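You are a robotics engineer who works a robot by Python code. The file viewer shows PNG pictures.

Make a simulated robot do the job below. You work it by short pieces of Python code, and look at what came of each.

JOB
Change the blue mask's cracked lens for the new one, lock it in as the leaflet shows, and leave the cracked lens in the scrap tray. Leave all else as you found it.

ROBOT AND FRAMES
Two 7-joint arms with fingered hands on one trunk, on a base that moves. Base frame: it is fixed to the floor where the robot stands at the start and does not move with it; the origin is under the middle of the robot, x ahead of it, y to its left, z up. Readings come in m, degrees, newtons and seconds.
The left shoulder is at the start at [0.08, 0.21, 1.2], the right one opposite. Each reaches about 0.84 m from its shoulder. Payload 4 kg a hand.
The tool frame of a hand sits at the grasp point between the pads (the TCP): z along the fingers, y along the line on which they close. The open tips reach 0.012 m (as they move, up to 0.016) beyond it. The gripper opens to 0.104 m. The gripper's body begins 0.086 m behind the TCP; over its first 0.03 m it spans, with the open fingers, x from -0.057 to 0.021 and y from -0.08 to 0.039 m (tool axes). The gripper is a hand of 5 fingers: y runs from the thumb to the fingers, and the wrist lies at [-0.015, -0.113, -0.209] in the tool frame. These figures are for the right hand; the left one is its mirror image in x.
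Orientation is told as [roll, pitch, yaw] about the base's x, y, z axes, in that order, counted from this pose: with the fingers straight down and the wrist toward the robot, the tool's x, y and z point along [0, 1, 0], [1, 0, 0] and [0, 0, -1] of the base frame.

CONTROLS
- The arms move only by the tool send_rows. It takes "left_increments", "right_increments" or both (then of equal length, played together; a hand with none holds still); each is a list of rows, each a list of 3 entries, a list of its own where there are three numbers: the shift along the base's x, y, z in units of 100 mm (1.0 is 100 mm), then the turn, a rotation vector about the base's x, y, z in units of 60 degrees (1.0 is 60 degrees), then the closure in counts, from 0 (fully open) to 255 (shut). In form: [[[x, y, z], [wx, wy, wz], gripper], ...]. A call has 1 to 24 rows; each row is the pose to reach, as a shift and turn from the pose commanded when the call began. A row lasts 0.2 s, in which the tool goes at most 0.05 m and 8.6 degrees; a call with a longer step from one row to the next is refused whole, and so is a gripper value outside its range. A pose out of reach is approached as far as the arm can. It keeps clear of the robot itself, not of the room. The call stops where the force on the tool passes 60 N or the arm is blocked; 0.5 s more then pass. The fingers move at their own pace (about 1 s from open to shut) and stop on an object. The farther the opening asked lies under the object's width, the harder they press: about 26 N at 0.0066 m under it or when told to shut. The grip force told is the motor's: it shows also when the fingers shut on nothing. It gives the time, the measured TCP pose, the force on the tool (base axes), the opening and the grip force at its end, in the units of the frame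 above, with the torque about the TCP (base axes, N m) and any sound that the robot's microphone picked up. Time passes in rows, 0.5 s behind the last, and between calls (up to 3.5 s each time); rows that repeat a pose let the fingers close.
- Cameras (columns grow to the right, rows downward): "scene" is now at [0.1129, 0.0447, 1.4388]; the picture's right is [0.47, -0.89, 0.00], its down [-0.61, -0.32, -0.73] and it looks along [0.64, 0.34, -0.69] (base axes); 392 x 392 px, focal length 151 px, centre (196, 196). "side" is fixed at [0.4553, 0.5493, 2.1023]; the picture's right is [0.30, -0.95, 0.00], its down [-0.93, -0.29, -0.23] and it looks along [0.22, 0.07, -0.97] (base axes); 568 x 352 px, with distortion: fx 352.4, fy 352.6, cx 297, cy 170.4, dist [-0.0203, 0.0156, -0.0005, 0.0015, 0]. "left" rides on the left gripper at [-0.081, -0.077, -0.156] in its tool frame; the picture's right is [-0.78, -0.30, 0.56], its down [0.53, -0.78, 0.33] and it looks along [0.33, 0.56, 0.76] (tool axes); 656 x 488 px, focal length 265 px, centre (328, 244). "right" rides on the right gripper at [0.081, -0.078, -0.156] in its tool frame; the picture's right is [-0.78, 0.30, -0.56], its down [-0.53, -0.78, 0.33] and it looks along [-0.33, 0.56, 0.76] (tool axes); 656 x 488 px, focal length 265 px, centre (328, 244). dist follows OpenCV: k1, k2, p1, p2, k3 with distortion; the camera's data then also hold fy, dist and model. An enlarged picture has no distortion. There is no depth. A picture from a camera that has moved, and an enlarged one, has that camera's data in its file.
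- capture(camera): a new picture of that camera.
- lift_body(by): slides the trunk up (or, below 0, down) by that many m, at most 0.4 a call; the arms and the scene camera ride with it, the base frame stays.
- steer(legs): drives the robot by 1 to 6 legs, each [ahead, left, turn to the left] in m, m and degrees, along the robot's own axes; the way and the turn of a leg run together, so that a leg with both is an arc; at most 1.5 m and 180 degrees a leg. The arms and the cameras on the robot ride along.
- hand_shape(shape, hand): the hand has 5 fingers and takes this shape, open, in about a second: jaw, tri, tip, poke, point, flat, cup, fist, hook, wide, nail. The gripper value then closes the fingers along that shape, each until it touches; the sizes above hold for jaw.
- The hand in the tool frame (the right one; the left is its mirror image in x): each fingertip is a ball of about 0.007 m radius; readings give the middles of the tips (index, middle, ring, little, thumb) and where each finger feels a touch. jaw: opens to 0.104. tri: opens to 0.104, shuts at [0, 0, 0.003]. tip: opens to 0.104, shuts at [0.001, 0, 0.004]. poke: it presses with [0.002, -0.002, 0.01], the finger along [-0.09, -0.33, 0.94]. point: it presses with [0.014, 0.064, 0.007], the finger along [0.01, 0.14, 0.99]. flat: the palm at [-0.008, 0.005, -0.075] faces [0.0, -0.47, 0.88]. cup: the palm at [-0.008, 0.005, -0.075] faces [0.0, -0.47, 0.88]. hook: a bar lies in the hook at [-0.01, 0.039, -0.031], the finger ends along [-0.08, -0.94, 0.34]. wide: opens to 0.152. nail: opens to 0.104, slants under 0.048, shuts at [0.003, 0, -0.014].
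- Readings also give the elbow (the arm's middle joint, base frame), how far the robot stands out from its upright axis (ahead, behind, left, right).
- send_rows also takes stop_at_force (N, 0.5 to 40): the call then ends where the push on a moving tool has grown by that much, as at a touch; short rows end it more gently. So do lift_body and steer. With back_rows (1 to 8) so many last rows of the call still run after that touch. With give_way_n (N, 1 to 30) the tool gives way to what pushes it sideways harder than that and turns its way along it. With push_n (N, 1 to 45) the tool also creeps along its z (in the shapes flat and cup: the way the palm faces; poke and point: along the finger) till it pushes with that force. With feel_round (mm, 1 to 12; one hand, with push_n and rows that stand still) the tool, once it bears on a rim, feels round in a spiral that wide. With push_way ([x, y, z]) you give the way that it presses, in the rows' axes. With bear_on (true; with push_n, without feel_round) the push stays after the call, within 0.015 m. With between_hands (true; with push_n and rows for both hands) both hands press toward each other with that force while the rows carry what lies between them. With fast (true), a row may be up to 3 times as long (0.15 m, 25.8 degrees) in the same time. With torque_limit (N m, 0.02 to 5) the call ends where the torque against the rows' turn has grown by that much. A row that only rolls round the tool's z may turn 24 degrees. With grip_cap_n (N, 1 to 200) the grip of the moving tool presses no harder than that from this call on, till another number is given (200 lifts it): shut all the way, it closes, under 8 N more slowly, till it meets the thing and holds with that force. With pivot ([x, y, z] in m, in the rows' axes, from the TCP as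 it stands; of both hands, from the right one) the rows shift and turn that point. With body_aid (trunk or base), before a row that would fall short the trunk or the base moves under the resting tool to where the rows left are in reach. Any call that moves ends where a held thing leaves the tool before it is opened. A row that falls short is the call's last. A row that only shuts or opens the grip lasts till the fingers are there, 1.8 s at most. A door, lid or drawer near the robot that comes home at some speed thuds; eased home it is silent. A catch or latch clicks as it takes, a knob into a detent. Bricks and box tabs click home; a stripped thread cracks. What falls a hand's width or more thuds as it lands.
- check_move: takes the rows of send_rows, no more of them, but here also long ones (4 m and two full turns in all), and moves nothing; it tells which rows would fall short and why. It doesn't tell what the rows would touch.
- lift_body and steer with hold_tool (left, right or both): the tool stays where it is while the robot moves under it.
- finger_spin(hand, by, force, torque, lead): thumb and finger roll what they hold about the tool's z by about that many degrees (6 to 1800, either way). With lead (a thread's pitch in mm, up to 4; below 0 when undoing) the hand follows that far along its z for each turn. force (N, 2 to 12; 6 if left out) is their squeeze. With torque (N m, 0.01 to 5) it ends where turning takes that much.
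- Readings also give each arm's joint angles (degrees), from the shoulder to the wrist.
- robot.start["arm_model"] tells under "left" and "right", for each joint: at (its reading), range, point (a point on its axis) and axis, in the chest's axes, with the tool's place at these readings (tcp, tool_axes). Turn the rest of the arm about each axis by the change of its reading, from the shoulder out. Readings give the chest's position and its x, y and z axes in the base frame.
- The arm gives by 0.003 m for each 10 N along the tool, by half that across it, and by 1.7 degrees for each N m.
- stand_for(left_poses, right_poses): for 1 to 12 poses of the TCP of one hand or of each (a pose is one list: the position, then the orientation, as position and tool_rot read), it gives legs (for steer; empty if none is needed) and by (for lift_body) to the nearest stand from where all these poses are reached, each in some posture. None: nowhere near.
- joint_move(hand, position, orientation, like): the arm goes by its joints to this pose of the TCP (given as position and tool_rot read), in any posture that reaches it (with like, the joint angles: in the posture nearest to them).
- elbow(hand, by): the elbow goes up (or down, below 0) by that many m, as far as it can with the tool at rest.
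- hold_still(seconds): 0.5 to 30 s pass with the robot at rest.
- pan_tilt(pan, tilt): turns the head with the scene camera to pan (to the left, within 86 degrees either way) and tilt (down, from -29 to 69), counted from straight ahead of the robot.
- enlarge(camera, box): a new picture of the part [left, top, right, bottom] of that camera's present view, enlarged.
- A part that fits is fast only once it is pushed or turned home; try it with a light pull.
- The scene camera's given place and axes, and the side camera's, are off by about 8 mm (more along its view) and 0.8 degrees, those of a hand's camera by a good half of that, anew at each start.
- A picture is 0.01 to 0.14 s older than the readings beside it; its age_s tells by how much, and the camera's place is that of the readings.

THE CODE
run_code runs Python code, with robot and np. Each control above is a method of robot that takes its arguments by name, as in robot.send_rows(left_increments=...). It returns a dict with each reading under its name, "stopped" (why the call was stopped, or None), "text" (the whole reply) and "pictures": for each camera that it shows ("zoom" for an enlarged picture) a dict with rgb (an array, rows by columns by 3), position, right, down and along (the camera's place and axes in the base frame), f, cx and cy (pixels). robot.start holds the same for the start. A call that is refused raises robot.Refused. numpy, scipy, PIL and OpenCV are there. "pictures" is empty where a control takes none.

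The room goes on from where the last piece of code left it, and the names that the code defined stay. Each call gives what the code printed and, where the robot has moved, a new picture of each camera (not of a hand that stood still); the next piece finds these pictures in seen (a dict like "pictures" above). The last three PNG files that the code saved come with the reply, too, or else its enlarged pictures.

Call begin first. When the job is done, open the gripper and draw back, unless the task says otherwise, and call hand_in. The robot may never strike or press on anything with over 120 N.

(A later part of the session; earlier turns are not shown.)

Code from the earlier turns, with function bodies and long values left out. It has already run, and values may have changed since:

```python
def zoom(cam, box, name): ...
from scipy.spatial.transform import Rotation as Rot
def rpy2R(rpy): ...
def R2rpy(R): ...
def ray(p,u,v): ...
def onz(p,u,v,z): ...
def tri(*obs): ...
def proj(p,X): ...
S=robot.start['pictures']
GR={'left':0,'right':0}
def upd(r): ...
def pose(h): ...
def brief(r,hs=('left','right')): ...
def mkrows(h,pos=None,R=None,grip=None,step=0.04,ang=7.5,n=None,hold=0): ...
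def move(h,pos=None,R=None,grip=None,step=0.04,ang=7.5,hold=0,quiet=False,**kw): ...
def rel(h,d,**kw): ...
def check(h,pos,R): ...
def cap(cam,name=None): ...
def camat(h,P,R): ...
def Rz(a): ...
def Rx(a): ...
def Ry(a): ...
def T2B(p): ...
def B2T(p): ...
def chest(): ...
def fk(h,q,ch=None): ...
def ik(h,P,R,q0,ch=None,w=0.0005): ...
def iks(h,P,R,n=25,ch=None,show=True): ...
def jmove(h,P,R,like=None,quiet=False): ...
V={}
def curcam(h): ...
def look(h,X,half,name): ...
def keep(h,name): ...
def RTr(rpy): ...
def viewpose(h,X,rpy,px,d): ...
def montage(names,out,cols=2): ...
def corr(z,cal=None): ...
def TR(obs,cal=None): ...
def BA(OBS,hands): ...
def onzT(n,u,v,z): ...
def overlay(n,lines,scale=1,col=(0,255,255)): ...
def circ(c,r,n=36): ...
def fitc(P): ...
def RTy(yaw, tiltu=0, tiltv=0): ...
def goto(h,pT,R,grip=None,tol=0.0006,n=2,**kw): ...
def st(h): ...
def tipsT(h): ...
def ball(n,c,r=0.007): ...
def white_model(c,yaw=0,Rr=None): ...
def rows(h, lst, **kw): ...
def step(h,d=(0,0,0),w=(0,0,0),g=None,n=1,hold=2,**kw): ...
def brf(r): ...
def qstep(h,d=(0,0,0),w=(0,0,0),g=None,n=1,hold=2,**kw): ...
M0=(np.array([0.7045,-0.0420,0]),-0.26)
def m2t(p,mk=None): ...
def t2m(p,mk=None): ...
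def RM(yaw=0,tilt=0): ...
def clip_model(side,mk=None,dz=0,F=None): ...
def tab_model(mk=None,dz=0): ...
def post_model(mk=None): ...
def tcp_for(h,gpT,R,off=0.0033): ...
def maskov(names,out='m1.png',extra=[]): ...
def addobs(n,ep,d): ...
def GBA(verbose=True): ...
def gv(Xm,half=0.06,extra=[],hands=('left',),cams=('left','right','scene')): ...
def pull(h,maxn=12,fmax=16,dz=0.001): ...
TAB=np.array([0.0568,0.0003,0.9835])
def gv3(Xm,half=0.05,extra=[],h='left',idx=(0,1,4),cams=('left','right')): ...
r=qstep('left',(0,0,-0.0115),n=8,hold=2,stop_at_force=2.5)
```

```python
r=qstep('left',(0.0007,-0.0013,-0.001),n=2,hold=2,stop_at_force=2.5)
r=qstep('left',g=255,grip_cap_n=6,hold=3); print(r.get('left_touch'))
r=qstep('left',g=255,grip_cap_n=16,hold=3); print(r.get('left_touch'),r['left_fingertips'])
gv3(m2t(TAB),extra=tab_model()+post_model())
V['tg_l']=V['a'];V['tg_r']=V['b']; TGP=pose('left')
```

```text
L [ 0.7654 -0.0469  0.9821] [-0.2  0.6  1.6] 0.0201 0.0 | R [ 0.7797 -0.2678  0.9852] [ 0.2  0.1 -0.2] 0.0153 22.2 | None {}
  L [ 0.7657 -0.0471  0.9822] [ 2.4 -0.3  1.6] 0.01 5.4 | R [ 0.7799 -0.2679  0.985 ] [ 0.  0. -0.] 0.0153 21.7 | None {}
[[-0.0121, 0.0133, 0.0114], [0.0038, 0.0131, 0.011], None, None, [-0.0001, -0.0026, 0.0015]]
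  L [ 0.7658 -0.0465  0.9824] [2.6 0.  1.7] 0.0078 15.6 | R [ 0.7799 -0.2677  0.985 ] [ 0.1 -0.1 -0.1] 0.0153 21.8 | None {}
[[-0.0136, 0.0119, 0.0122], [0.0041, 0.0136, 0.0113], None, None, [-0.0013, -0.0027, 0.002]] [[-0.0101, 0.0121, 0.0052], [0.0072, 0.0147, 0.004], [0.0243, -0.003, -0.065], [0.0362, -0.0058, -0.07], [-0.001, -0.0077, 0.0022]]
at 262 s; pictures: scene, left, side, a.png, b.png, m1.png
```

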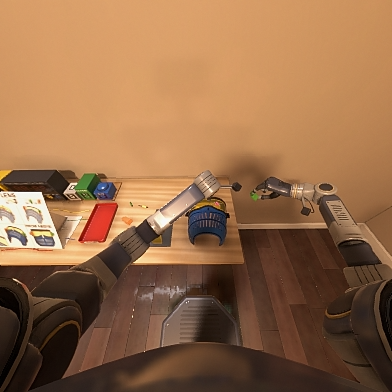

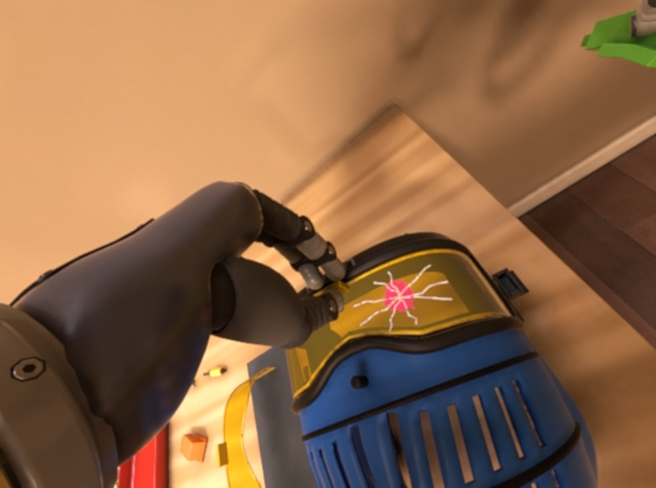

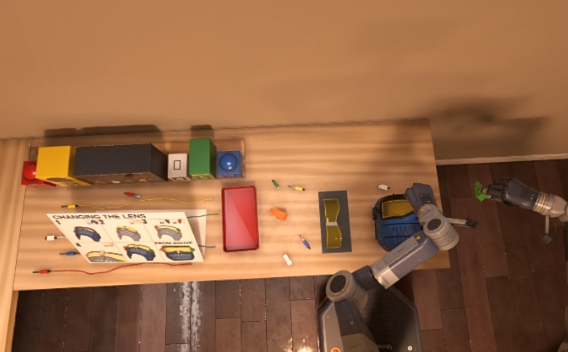

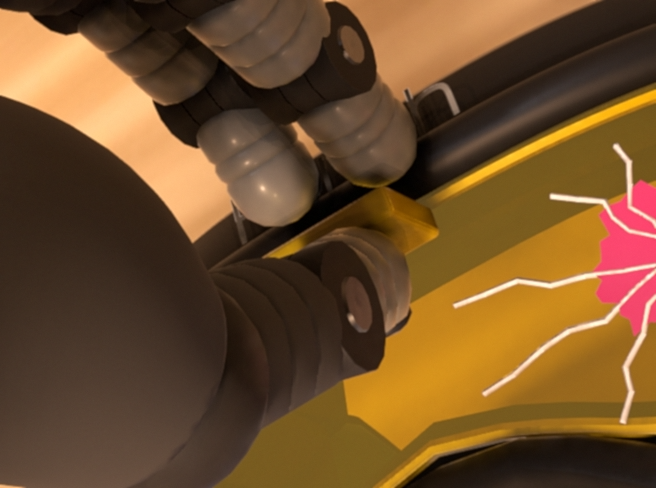

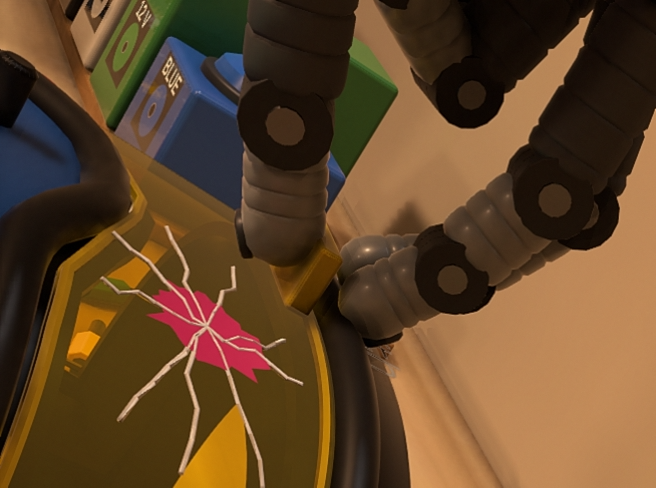

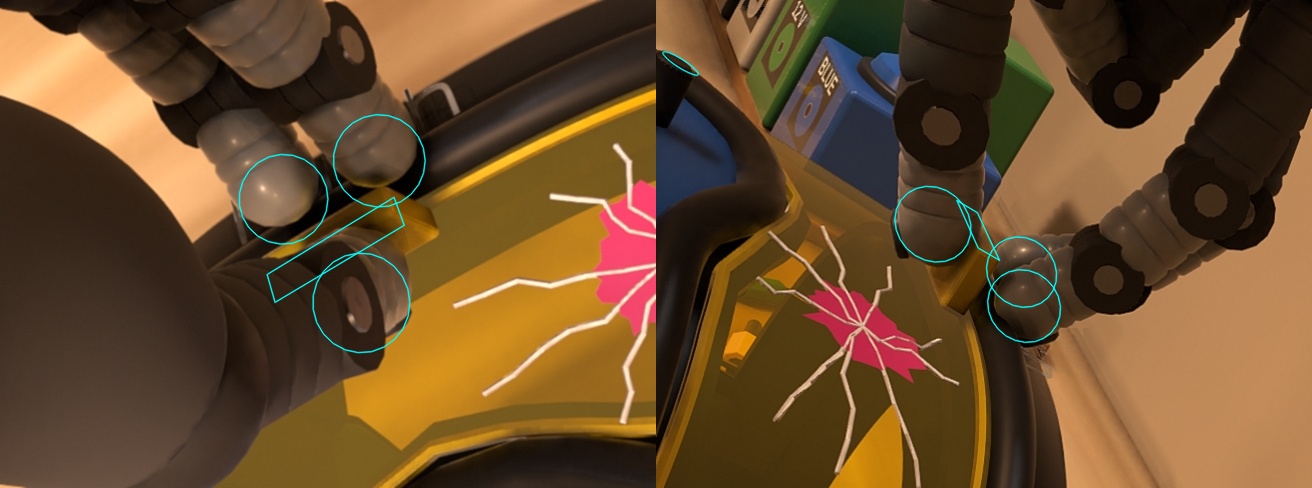

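```python
r=qstep('left',g=212,hold=2)
r=qstep('left',(0.0005,0,0.002),hold=2)
r=qstep('left',g=255,grip_cap_n=6,hold=3); print(r.get('left_touch'))
r=qstep('left',g=255,grip_cap_n=16,hold=3); print(r.get('left_touch'),r['left_fingertips'])
gv3(m2t(TAB),extra=tab_model()+post_model())
V['tg_l']=V['a'];V['tg_r']=V['b']; TGP=pose('left')
```

```text
L [ 0.765  -0.0472  0.9823] [ 1.4 -0.   1.6] 0.0176 0.1 | R [ 0.7796 -0.268   0.9851] [ 0.3 -0.2 -0.1] 0.0154 21.7 | None {}
  L [ 0.7671 -0.0476  0.9836] [-0.4 -0.2  0. ] 0.0176 0.1 | R [ 0.7797 -0.2678  0.9851] [0.1 0.2 0.1] 0.0154 22.5 | None {}
  L [ 0.7673 -0.048   0.9841] [ 0.5 -0.1  1.2] 0.0019 5.3 | R [ 0.7797 -0.2679  0.985 ] [-0.  -0.1 -0.1] 0.0154 21.7 | None {}
[[-0.0073, 0.0036, 0.0068], [0.0097, 0.002, 0.004], None, None, [0.0007, -0.0039, 0.003]]
  L [ 0.7675 -0.0472  0.9841] [ 0.4 -0.4  1.4] 0.0014 16.1 | R [ 0.7798 -0.2676  0.9851] [-0.1  0.  -0. ] 0.0154 21.4 | None {}
[[-0.0085, 0.0031, 0.0059], [0.0089, 0.0022, 0.0026], None, None, [0.0004, -0.0026, 0.0023]] [[-0.0089, 0.0057, 0.0034], [0.0095, 0.0062, 0.0027], [0.0246, -0.0048, -0.065], [0.0368, -0.0063, -0.0707], [0.0001, -0.0081, 0.0015]]
at 269 s; pictures: scene, left, side, a.png, b.png, m1.png
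```

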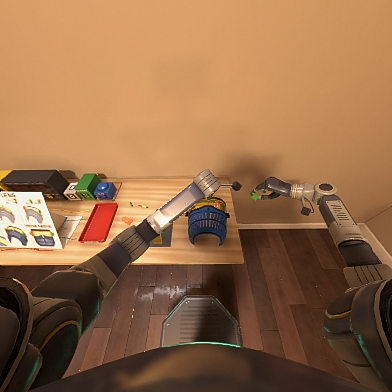

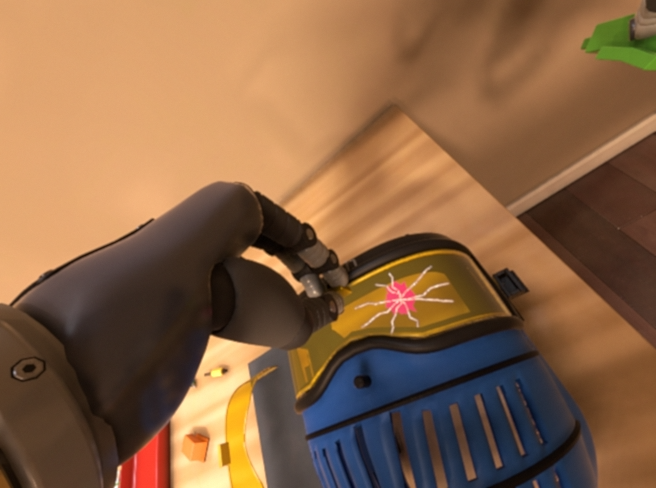

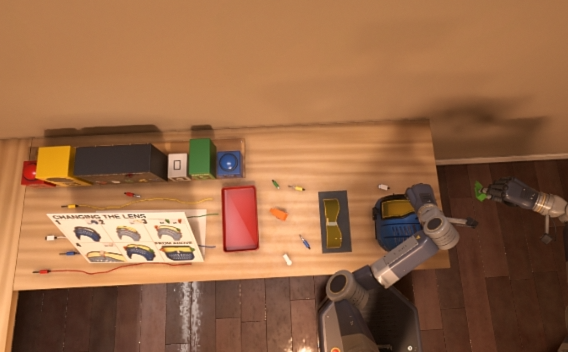

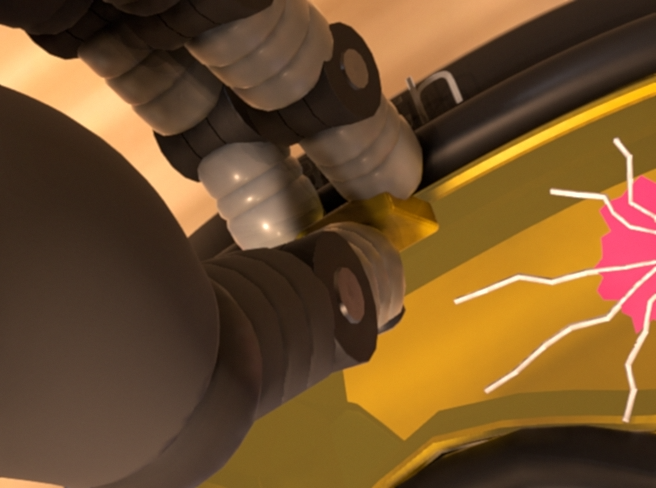

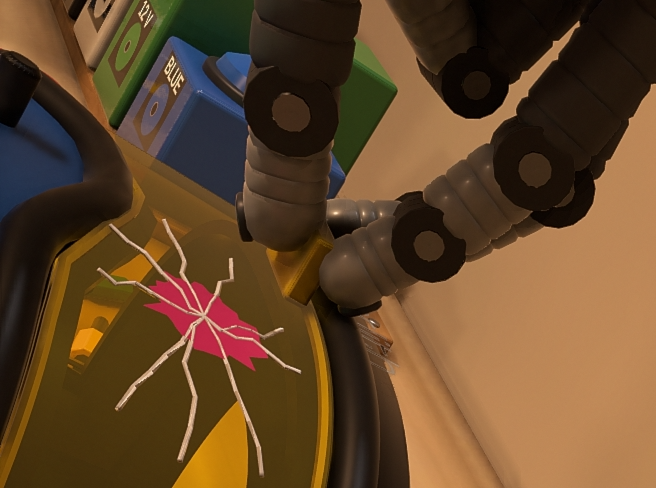

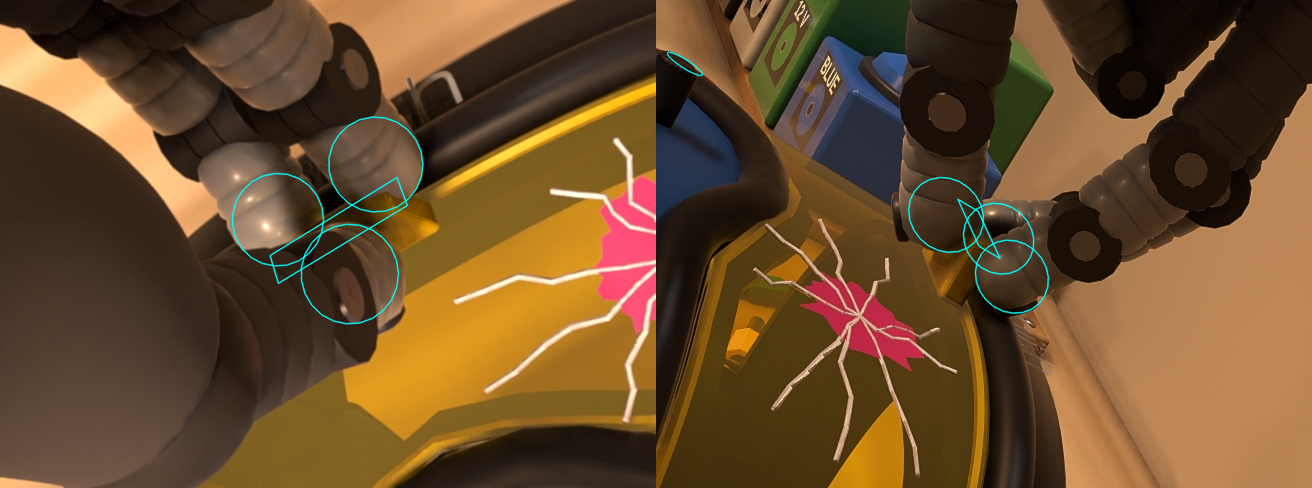

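```python
for i in range(6):
    r=qstep('left',(0,0,0.001),hold=2)
    if r['stopped'] or r['left_mean force'][2]<-3: break
print(r.get('left_touch'))
look('right',T2B(m2t((0.035,-0.03,0.95))),0.11,'a'); look('left',T2B(m2t((0.035,-0.02,0.95))),0.11,'b')
```

```text
L [ 0.7672 -0.0474  0.9851] [ 0.2 -0.2 -0.2] 0.0013 16.3 | R [ 0.7798 -0.2679  0.985 ] [ 0.1  0.1 -0.1] 0.0154 22.0 | None {}
  L [ 0.7668 -0.0491  0.9863] [ 0.1 -0.4 -0.4] 0.0013 15.7 | R [ 0.7798 -0.2678  0.9851] [-0.2 -0.2 -0.6] 0.0154 21.9 | None {}
  L [ 0.7687 -0.048   0.9874] [ 0.   0.  -0.8] 0.0013 15.7 | R [ 0.7797 -0.2678  0.9851] [-0.3  0.3 -0.2] 0.0154 21.9 | None {}
  L [ 0.7657 -0.0481  0.9888] [ 0.1 -0.2 -0.7] 0.0005 16.1 | R [ 0.7798 -0.2679  0.985 ] [ 0.3 -0.4 -0.2] 0.0154 21.4 | None {}
  L [ 0.7656 -0.0486  0.989 ] [-0.4  0.1 -0.2] 0.0005 16.0 | R [ 0.7798 -0.2678  0.985 ] [ 0.1 -0.2 -0.2] 0.0154 22.2 | None {}
  L [ 0.7658 -0.0487  0.9891] [ 0.3 -0.3 -0.5] 0.0005 16.4 | R [ 0.7798 -0.2678  0.985 ] [ 0.  -0.2  0.1] 0.0152 21.6 | None {}
[[-0.0082, 0.0004, 0.0034], [0.0084, 0.0018, 0.0036], None, None, [0.0006, -0.0033, 0.0026]]
at 274 s; pictures: scene, left, side, a.png, b.png
```

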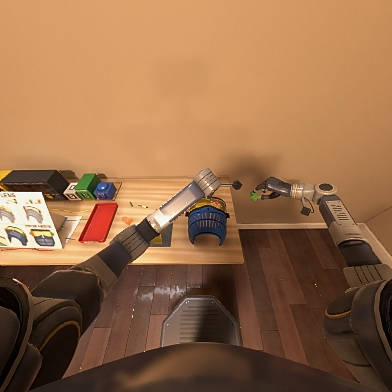

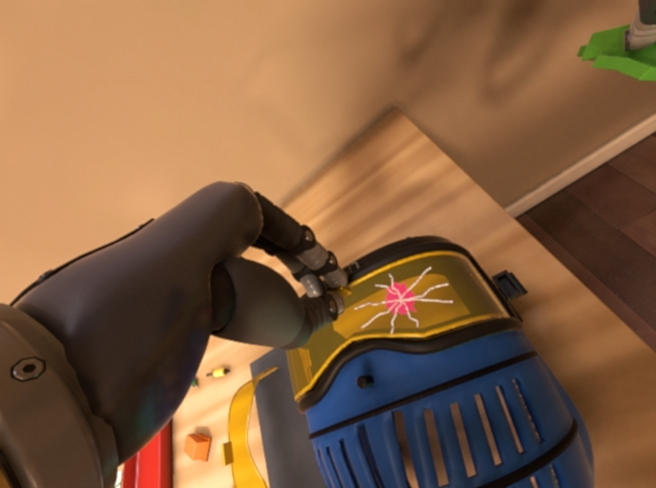

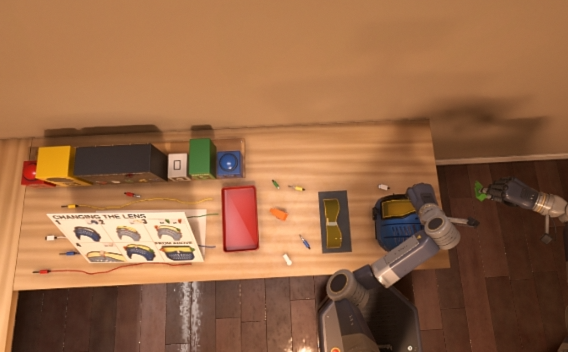

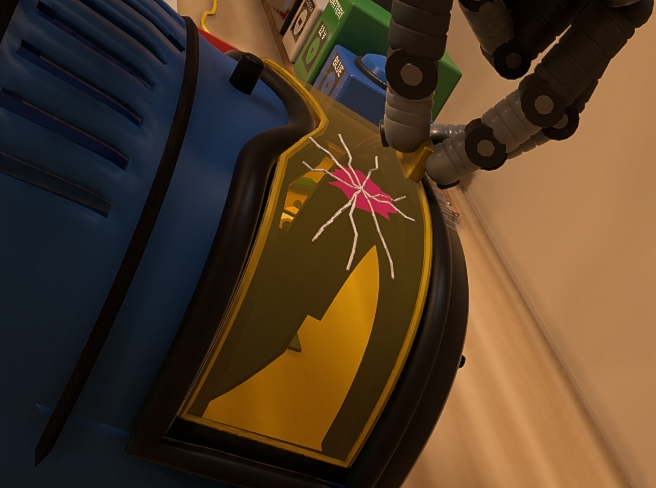

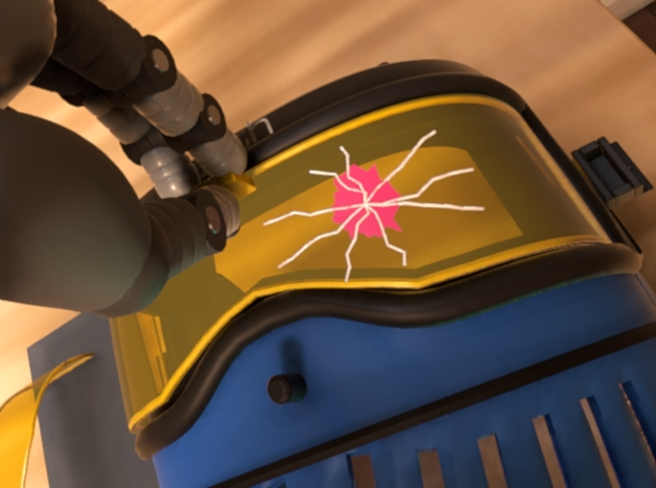

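```python
V['lo6_r']=V['a'];V['lo6_l']=V['b']
r=qstep('left',(0,0,0.014),n=7,hold=2,stop_at_force=3)
look('right',T2B(m2t((0.035,-0.03,0.95))),0.11,'lo20_r'); look('left',T2B(m2t((0.035,-0.02,0.96))),0.12,'lo20_l'); LO20=pose('left')
if not r['stopped']:
    r=qstep('left',(0,0,0.03),n=8,hold=2,stop_at_force=3)
look('right',T2B(m2t((0.035,-0.03,0.95))),0.11,'lo50_r'); look('left',T2B(m2t((0.035,-0.02,0.99))),0.12,'lo50_l'); LO50=pose('left')
montage(['lo20_r','lo20_l','lo50_r','lo50_l'],'m1.png')
```

```text
L [ 0.7665 -0.0487  1.0042] [-0.4 -0.1 -0.4] 0.0006 15.5 | R [ 0.7798 -0.2678  0.985 ] [-0.1 -0.  -0.3] 0.0153 21.4 | None {}
  L [ 0.7671 -0.0477  1.0346] [ 0.3 -0.4 -0.8] 0.0006 16.0 | R [ 0.7798 -0.2678  0.985 ] [ 0.1  0.1 -0.3] 0.0154 21.7 | None {}
at 278 s; pictures: scene, left, side, lo50_r.png, lo50_l.png, m1.png
```

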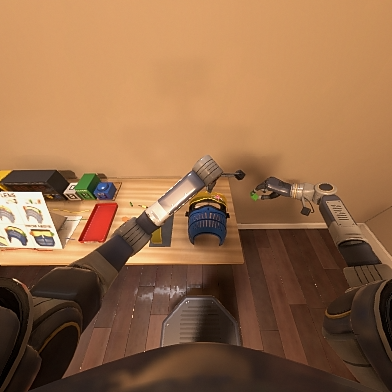

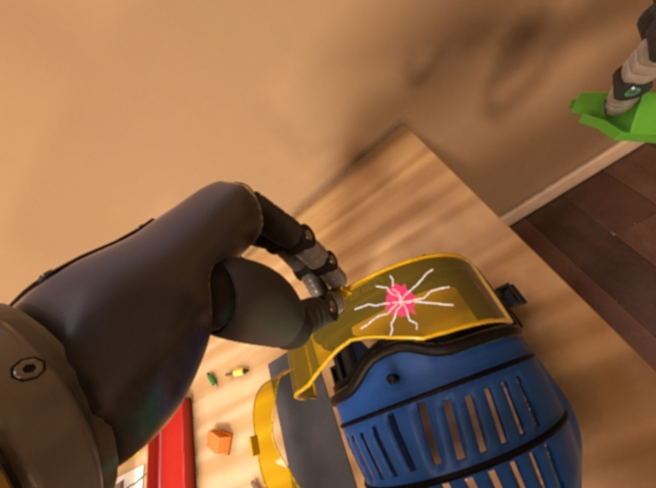

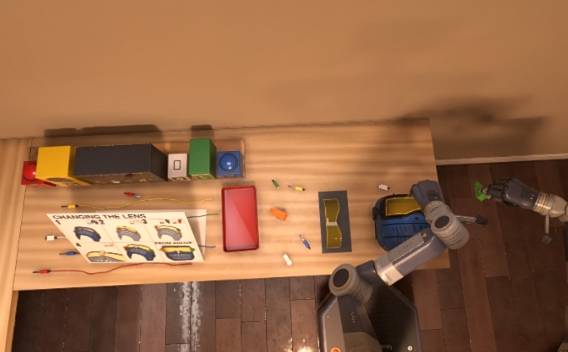

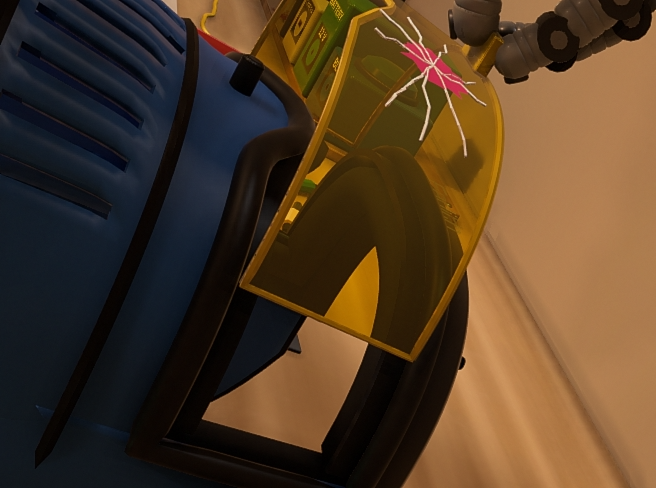

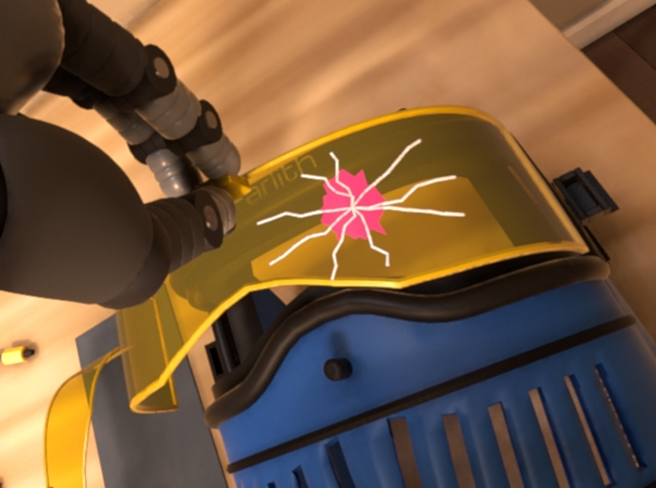

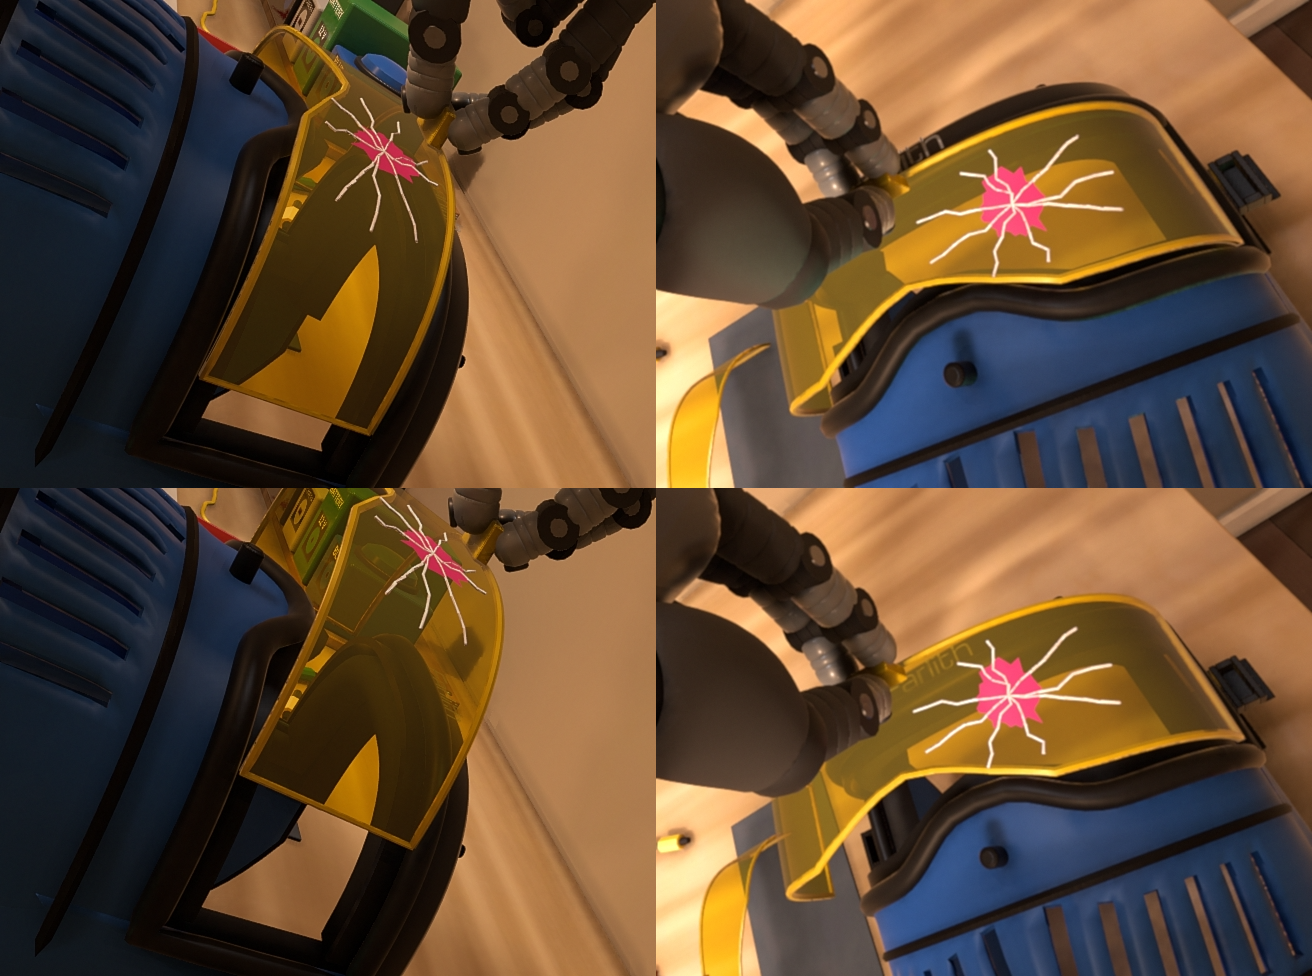

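```python
r=qstep('left',(0,0,0.06),n=5,hold=1)
keep('left','inhand_old')
print('leaflet TR',B2T(tri((S['side'],184,212),(dict(camat('left',np.array([0.0478,0.8155,1.1307]),rpy2R((-0.2,-20,68)))),605,17))[0]))
for yaw in (90,80):
    o=iks('left',T2B((0.761,0.574,0.88)),RTy(yaw),n=14,show=False)
    for mg,qq,e in o[:3]: print('   ',round(mg),qq.round(),e.round(2))
def checkpath(h,wps):
    p0,Rc=pose(h); rr=[]; pp,RR=p0,Rc
    for pT,R in wps:
        P=T2B(pT); w=Rot.from_matrix(R@RR.T).as_rotvec()
        for s in (0.34,0.67,1):
            Rs=Rot.from_rotvec(w*s).as_matrix()@RR
            rr.append([list(map(float,(pp+(P-pp)*s-p0)*10)),list(map(float,Rot.from_matrix(Rs@Rc.T).as_rotvec(degrees=True)/60)),int(GR[h])])
        pp,RR=P,R
    print(robot.check_move(**{h+'_increments':rr})['text'])
checkpath('left',[((0.74,0.22,1.08),RTy(30)),((0.76,0.50,1.02),RTy(90)),((0.761,0.574,0.98),RTy(90)),((0.761,0.574,0.88),RTy(90))])
```

```text
L [ 0.7663 -0.0485  1.0946] [ 0.7  0.3 -0.3] 0.0001 16.3 | R [ 0.7798 -0.2678  0.985 ] [ 0.3  0.3 -0.3] 0.0154 22.5 | None {}
leaflet TR [0.7609 0.6746 1.0507]
    36 [  14.   54.   47.   38.  113.   61. -122.] [0.53 0.25 1.11]
    36 [   9.   65.   84.   38. -101.  -49.   57.] [0.57 0.23 1.16]
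    36 [ 10.  61.  73.  38. -90. -53.  56.] [0.56 0.23 1.14]
    43 [  7.  66.  91.  45. -97. -41.  39.] [0.57 0.22 1.17]
    43 [  7.  62.  80.  45. -86. -45.  39.] [0.56 0.22 1.15]
    43 [  8.  60.  74.  45. -81. -48.  40.] [0.55 0.22 1.14]
every row is in reach
left fingertips at the last pose, as now bent (base frame): [[0.513, 0.817, 0.876], [0.495, 0.813, 0.875], [0.483, 0.796, 0.944], [0.473, 0.79, 0.95], [0.508, 0.802, 0.877]]
at 280 s; pictures: scene, left, side, inhand_old.png
```

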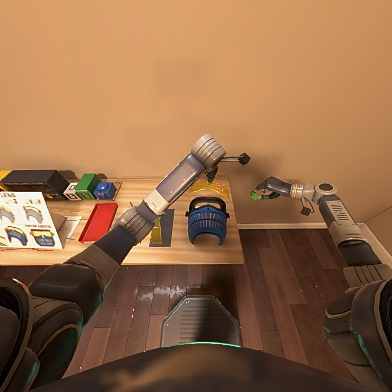

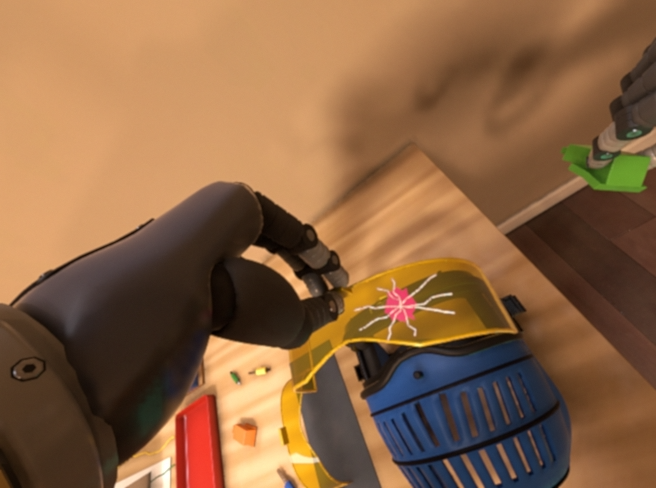

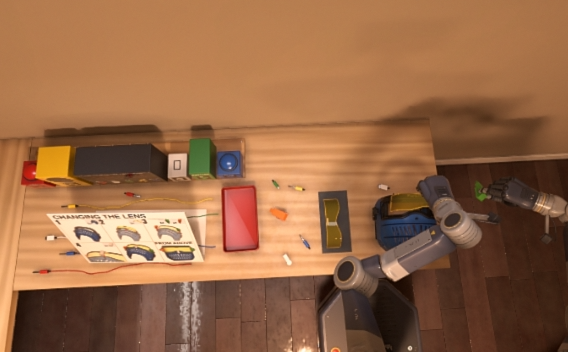

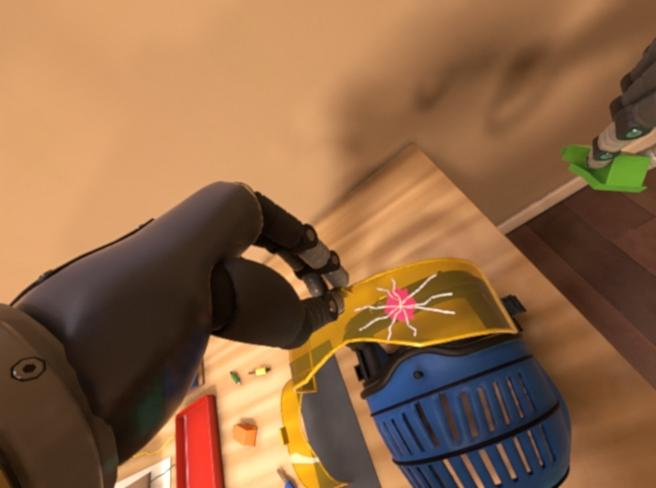

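```python
print(r['left_touch'],r['left_fingertips'])
p,_=pose('left')
look('left',p,0.035,'a'); 
r=qstep('left',hold=5); print(r['left_touch'],r['left_fingertips'])
look('left',p,0.035,'b'); montage(['a','b'],'m1.png'); keep('left','c')
```

```text
[[-0.0102, 0.001, 0.0042], [0.0076, 0.0019, 0.0036], None, None, [-0.0011, -0.0032, 0.0028]] [[-0.01, 0.0055, 0.0042], [0.007, 0.0069, 0.0036], [0.0256, -0.0037, -0.065], [0.0368, -0.0063, -0.0707], [-0.0006, -0.008, 0.003]]
  L [ 0.7664 -0.0484  1.0943] [-0.1  0.1 -0.6] 0.0 15.7 | R [ 0.7798 -0.2678  0.985 ] [-0.2 -0.2 -0. ] 0.0154 22.1 | None {}
[[-0.0087, 0.0005, 0.0035], [0.0085, 0.0027, 0.0047], None, None, [0.0, -0.0029, 0.0026]] [[-0.0086, 0.0049, 0.0052], [0.0088, 0.0072, 0.0042], [0.0256, -0.0037, -0.065], [0.0368, -0.0063, -0.0707], [-0.0006, -0.008, 0.003]]
at 281 s; pictures: scene, side, b.png, m1.png, c.png
```

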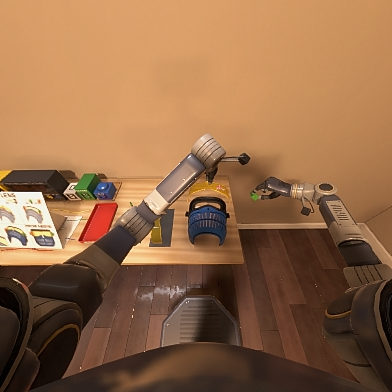

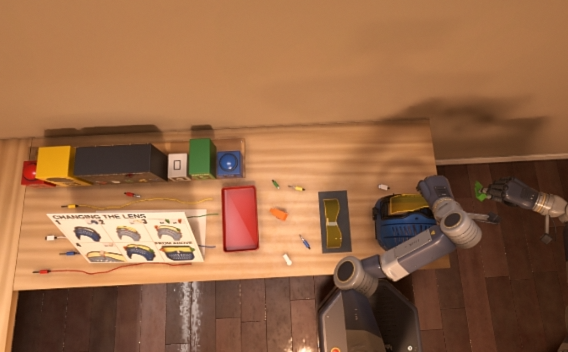

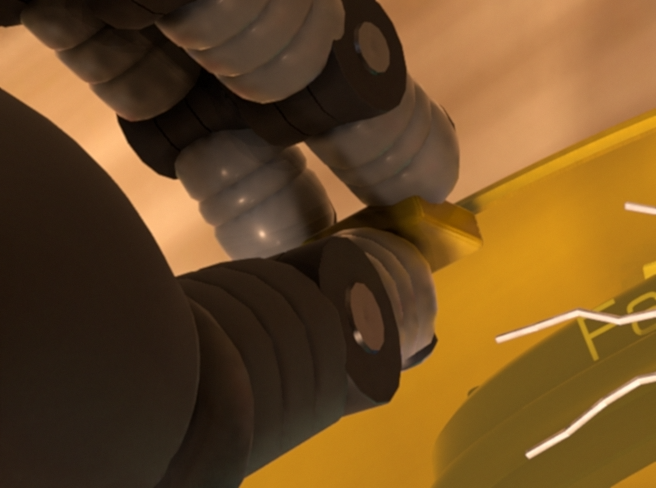

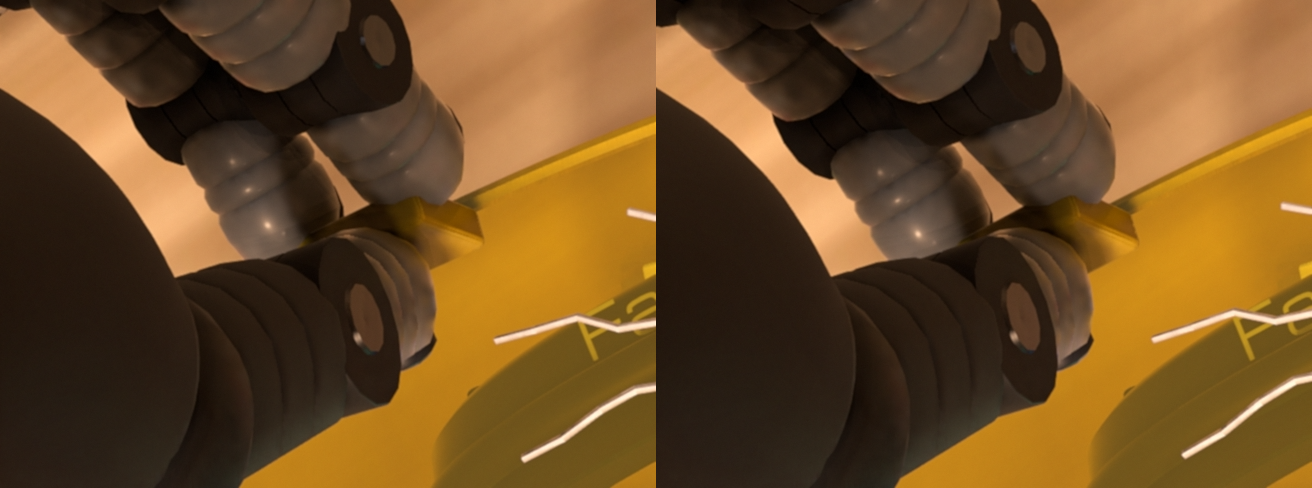

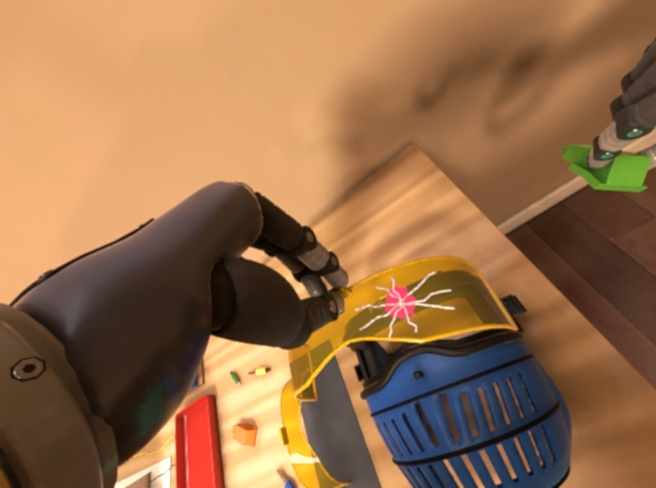

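```python
r=goto('left',(0.75,0.20,1.08),RTy(25),n=0,step=0.03,ang=5)
if not r['stopped']: r=goto('left',(0.76,0.50,0.99),RTy(90),n=0,step=0.03,ang=5)
if not r['stopped']: r=goto('left',(0.761,0.570,0.93),RTy(90),n=0,step=0.02,ang=5)
look('side',T2B((0.76,0.55,0.82)),0.22,'a'); look('scene',T2B((0.76,0.55,0.84)),0.2,'b')
```

```text
left T [0.75   0.2    1.0799] rpyT [ 0.   0.3 25.2] F [ 0.4  2.  -0.3] Tq [ 0.02 -0.04  0.02] open 0.0002 gf 16.4 stop None q [23.3, 45.7, -40.5, 102.7, 5.4, -110.0, 43.5]
   + left_touch : [[-0.0094, 0.0009, 0.0048], [0.01, 0.0024, 0.0028], None, None, [0.0001, -0.0034, 0.0027]]
   + right_touch : [[0.0011, 0.012, 0.0041], None, None, None, [0.0016, -0.0138, 0.0021]]
left T [0.7593 0.5008 0.9903] rpyT [ 0.1 -0.3 89.9] F [-0.1  0.   0. ] Tq [ 0.03  0.01 -0.01] open 0.0001 gf 15.5 stop None q [36.8, 49.6, -28.9, 64.3, -14.3, -99.1, 71.1]
   + left_touch : [[-0.0087, -0.0001, 0.0033], [0.0101, 0.0022, 0.0034], None, None, [-0.0003, -0.004, 0.003]]
   + right_touch : [[0.0013, 0.0119, 0.0035], None, None, None, [0.0004, -0.0139, 0.0015]]
left T [0.7629 0.5718 0.9295] rpyT [-0.3 -0.2 89.9] F [ 0.1  0.4 -1.1] Tq [-0.   -0.04  0.01] open 0.0001 gf 16.4 stop None q [40.7, 51.5, -28.7, 47.8, -12.6, -82.1, 71.0]
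   + left_touch : [[-0.0077, -0.0002, 0.0034], [0.0093, 0.0023, 0.0048], None, None, [-0.0005, -0.0041, 0.0037]]
   + right_touch : [[0.0009, 0.0121, 0.0039], None, None, None, [0.0011, -0.0149, 0.0015]]
at 289 s; pictures: scene, left, side, a.png, b.png
```

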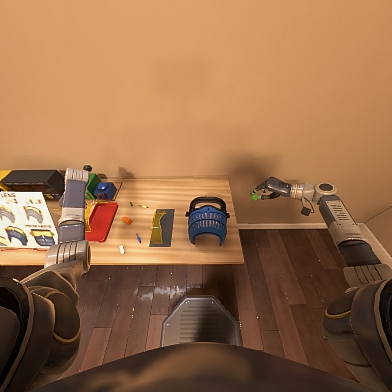

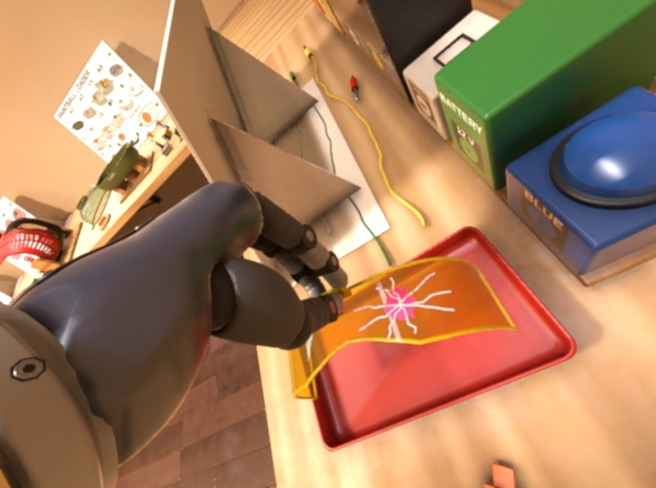

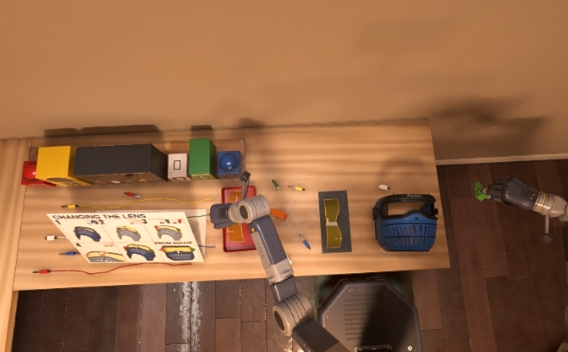

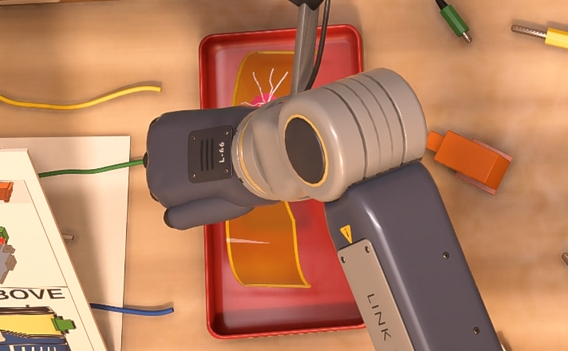

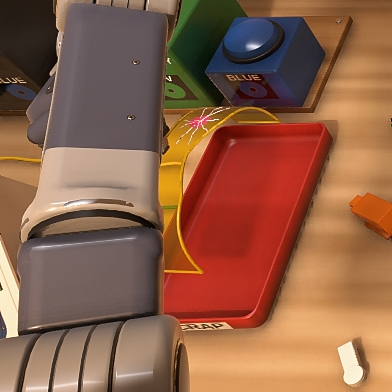

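```python
keep('left','c')
for uv in [(470,226),(577,349),(330,449)]: print(onzT('c',*uv,0.803))
r=qstep('left',(-0.003,-0.006,-0.035),n=4,hold=1,stop_at_force=2.5)
if not r['stopped']: r=qstep('left',(0,0,-0.03),n=20,hold=0,stop_at_force=1.8)
r=qstep('left',hold=3); print(r['left_touch'])
look('side',T2B((0.76,0.55,0.82)),0.22,'a'); look('scene',T2B((0.76,0.55,0.84)),0.2,'b')
```

```text
[0.8716 0.6161 0.803 ]
[0.8758 0.4909 0.803 ]
[0.6407 0.4842 0.803 ]
  L [0.7574 0.5631 0.8955] [-0.4  0.7 -0.3] 0.0001 16.4 | R [ 0.7788 -0.2664  0.9862] [ 0.4 -0.1 -0.1] 0.0154 21.8 | None {}
  L [0.7605 0.563  0.871 ] [-0.4 -0.5 -0.4] 0.0001 15.8 | R [ 0.7788 -0.2664  0.9862] [-0.2  0.3  0.1] 0.0154 22.1 | stopped in row 18 (left hand): the force on the tool changed by as much as was asked; the commanded pose now lies on the row's line, as far along as the tool got {}
  L [0.7607 0.5632 0.8707] [ 0.2  0.3 -0.2] 0.0001 15.2 | R [ 0.7788 -0.2664  0.9863] [-0.2  0.1 -0. ] 0.0154 22.2 | None {}
[[-0.0078, 0.0004, 0.0042], [0.0084, 0.0019, 0.0042], None, None, [0.0002, -0.0042, 0.0029]]
at 296 s; pictures: scene, left, side, c.png, a.png, b.png
```

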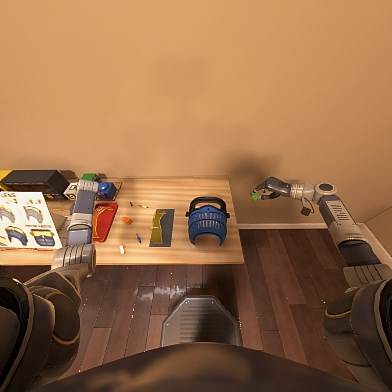

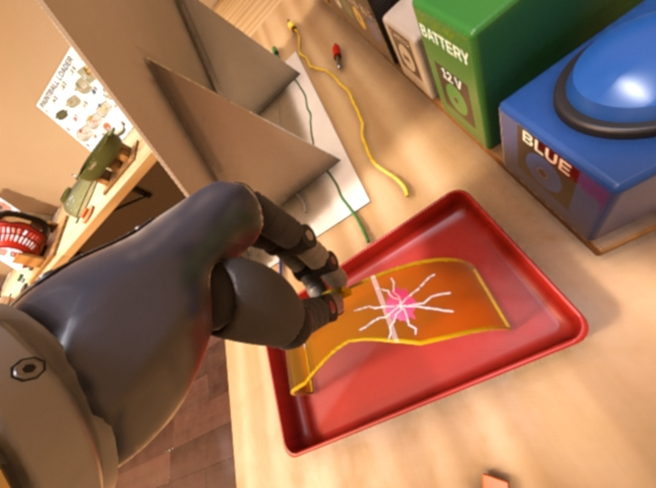

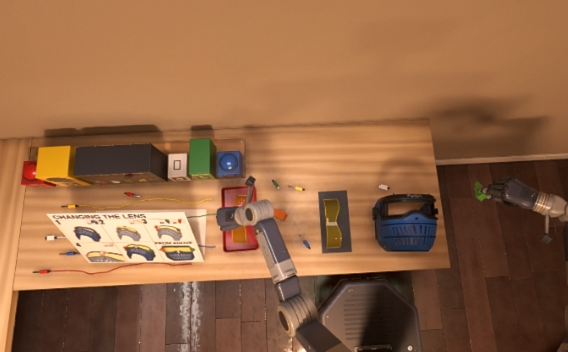

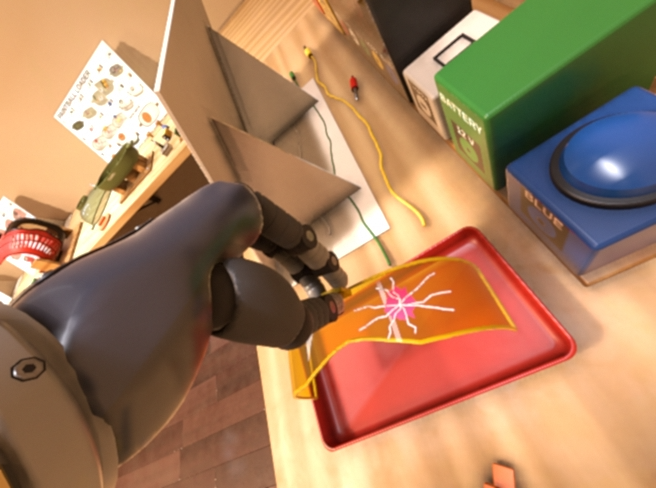

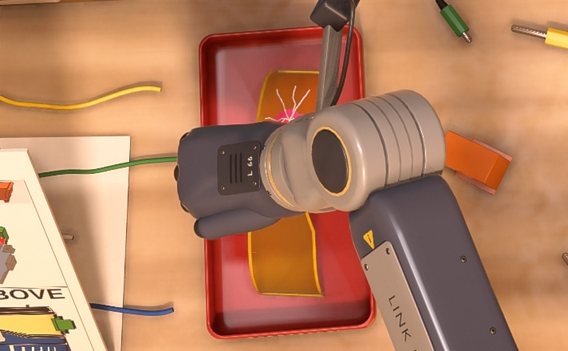

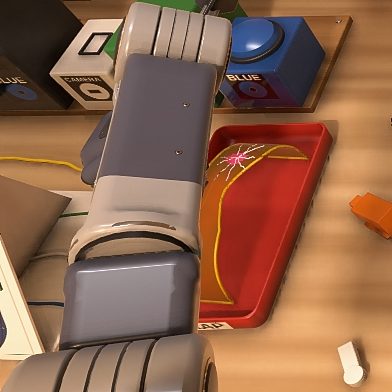

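```python
r=rows('left',[((0,0,0),(0,0,0),g) for g in (248,240,230,220,210,200,200)])
r=qstep('left',(0,0,0.06),n=5,hold=1)
keep('left','c')
r=goto('left',(0.745,0.40,0.97),RTy(90),n=0)
r=goto('left',(0.725,0.23,0.915),RTy(90),n=0,step=0.03)
look('left',T2B((0.724,0.22,0.86)),0.05,'nl1'); look('left',T2B((0.724,0.205,0.83)),0.14,'nl1w')
```

```text
left T [0.7608 0.5634 0.8703] rpyT [-0.3 -0.2 89.9] F [-0.1 -0.1 -0. ] Tq [ 0.01 -0.03 -0.01] open 0.0215 gf 0.0 stop None q [39.1, 48.3, -29.0, 41.6, -14.6, -74.5, 75.8]
   + right_touch : [[0.001, 0.0122, 0.0028], None, None, None, [0.0006, -0.0142, 0.0019]]
  L [0.7589 0.5634 0.932 ] [-0.5  0.3  0. ] 0.0215 0.0 | R [ 0.7787 -0.2665  0.9863] [0.  0.9 0.1] 0.0154 21.8 | None {}
left T [0.7466 0.3995 0.9706] rpyT [ 0.2  0.2 89.9] F [-0.5 -0.4  1.3] Tq [0.   0.   0.03] open 0.0215 gf 0.0 stop None q [29.0, 41.4, -31.0, 75.1, -17.7, -108.3, 79.5]
   + right_touch : [[0.0003, 0.0126, 0.0026], None, None, None, [0.0029, -0.0142, 0.0012]]
left T [0.7234 0.2289 0.9148] rpyT [ 0.   0.  90.4] F [-0.2  0.4  0.1] Tq [-0.    0.02  0.02] open 0.0219 gf 0.0 stop None q [6.8, 33.6, -31.1, 74.7, -20.2, -115.5, 101.4]
   + right_touch : [[0.0013, 0.0119, 0.0042], None, None, None, [0.0015, -0.014, 0.0019]]
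at 303 s; pictures: scene, left, side, c.png, nl1.png, nl1w.png
```

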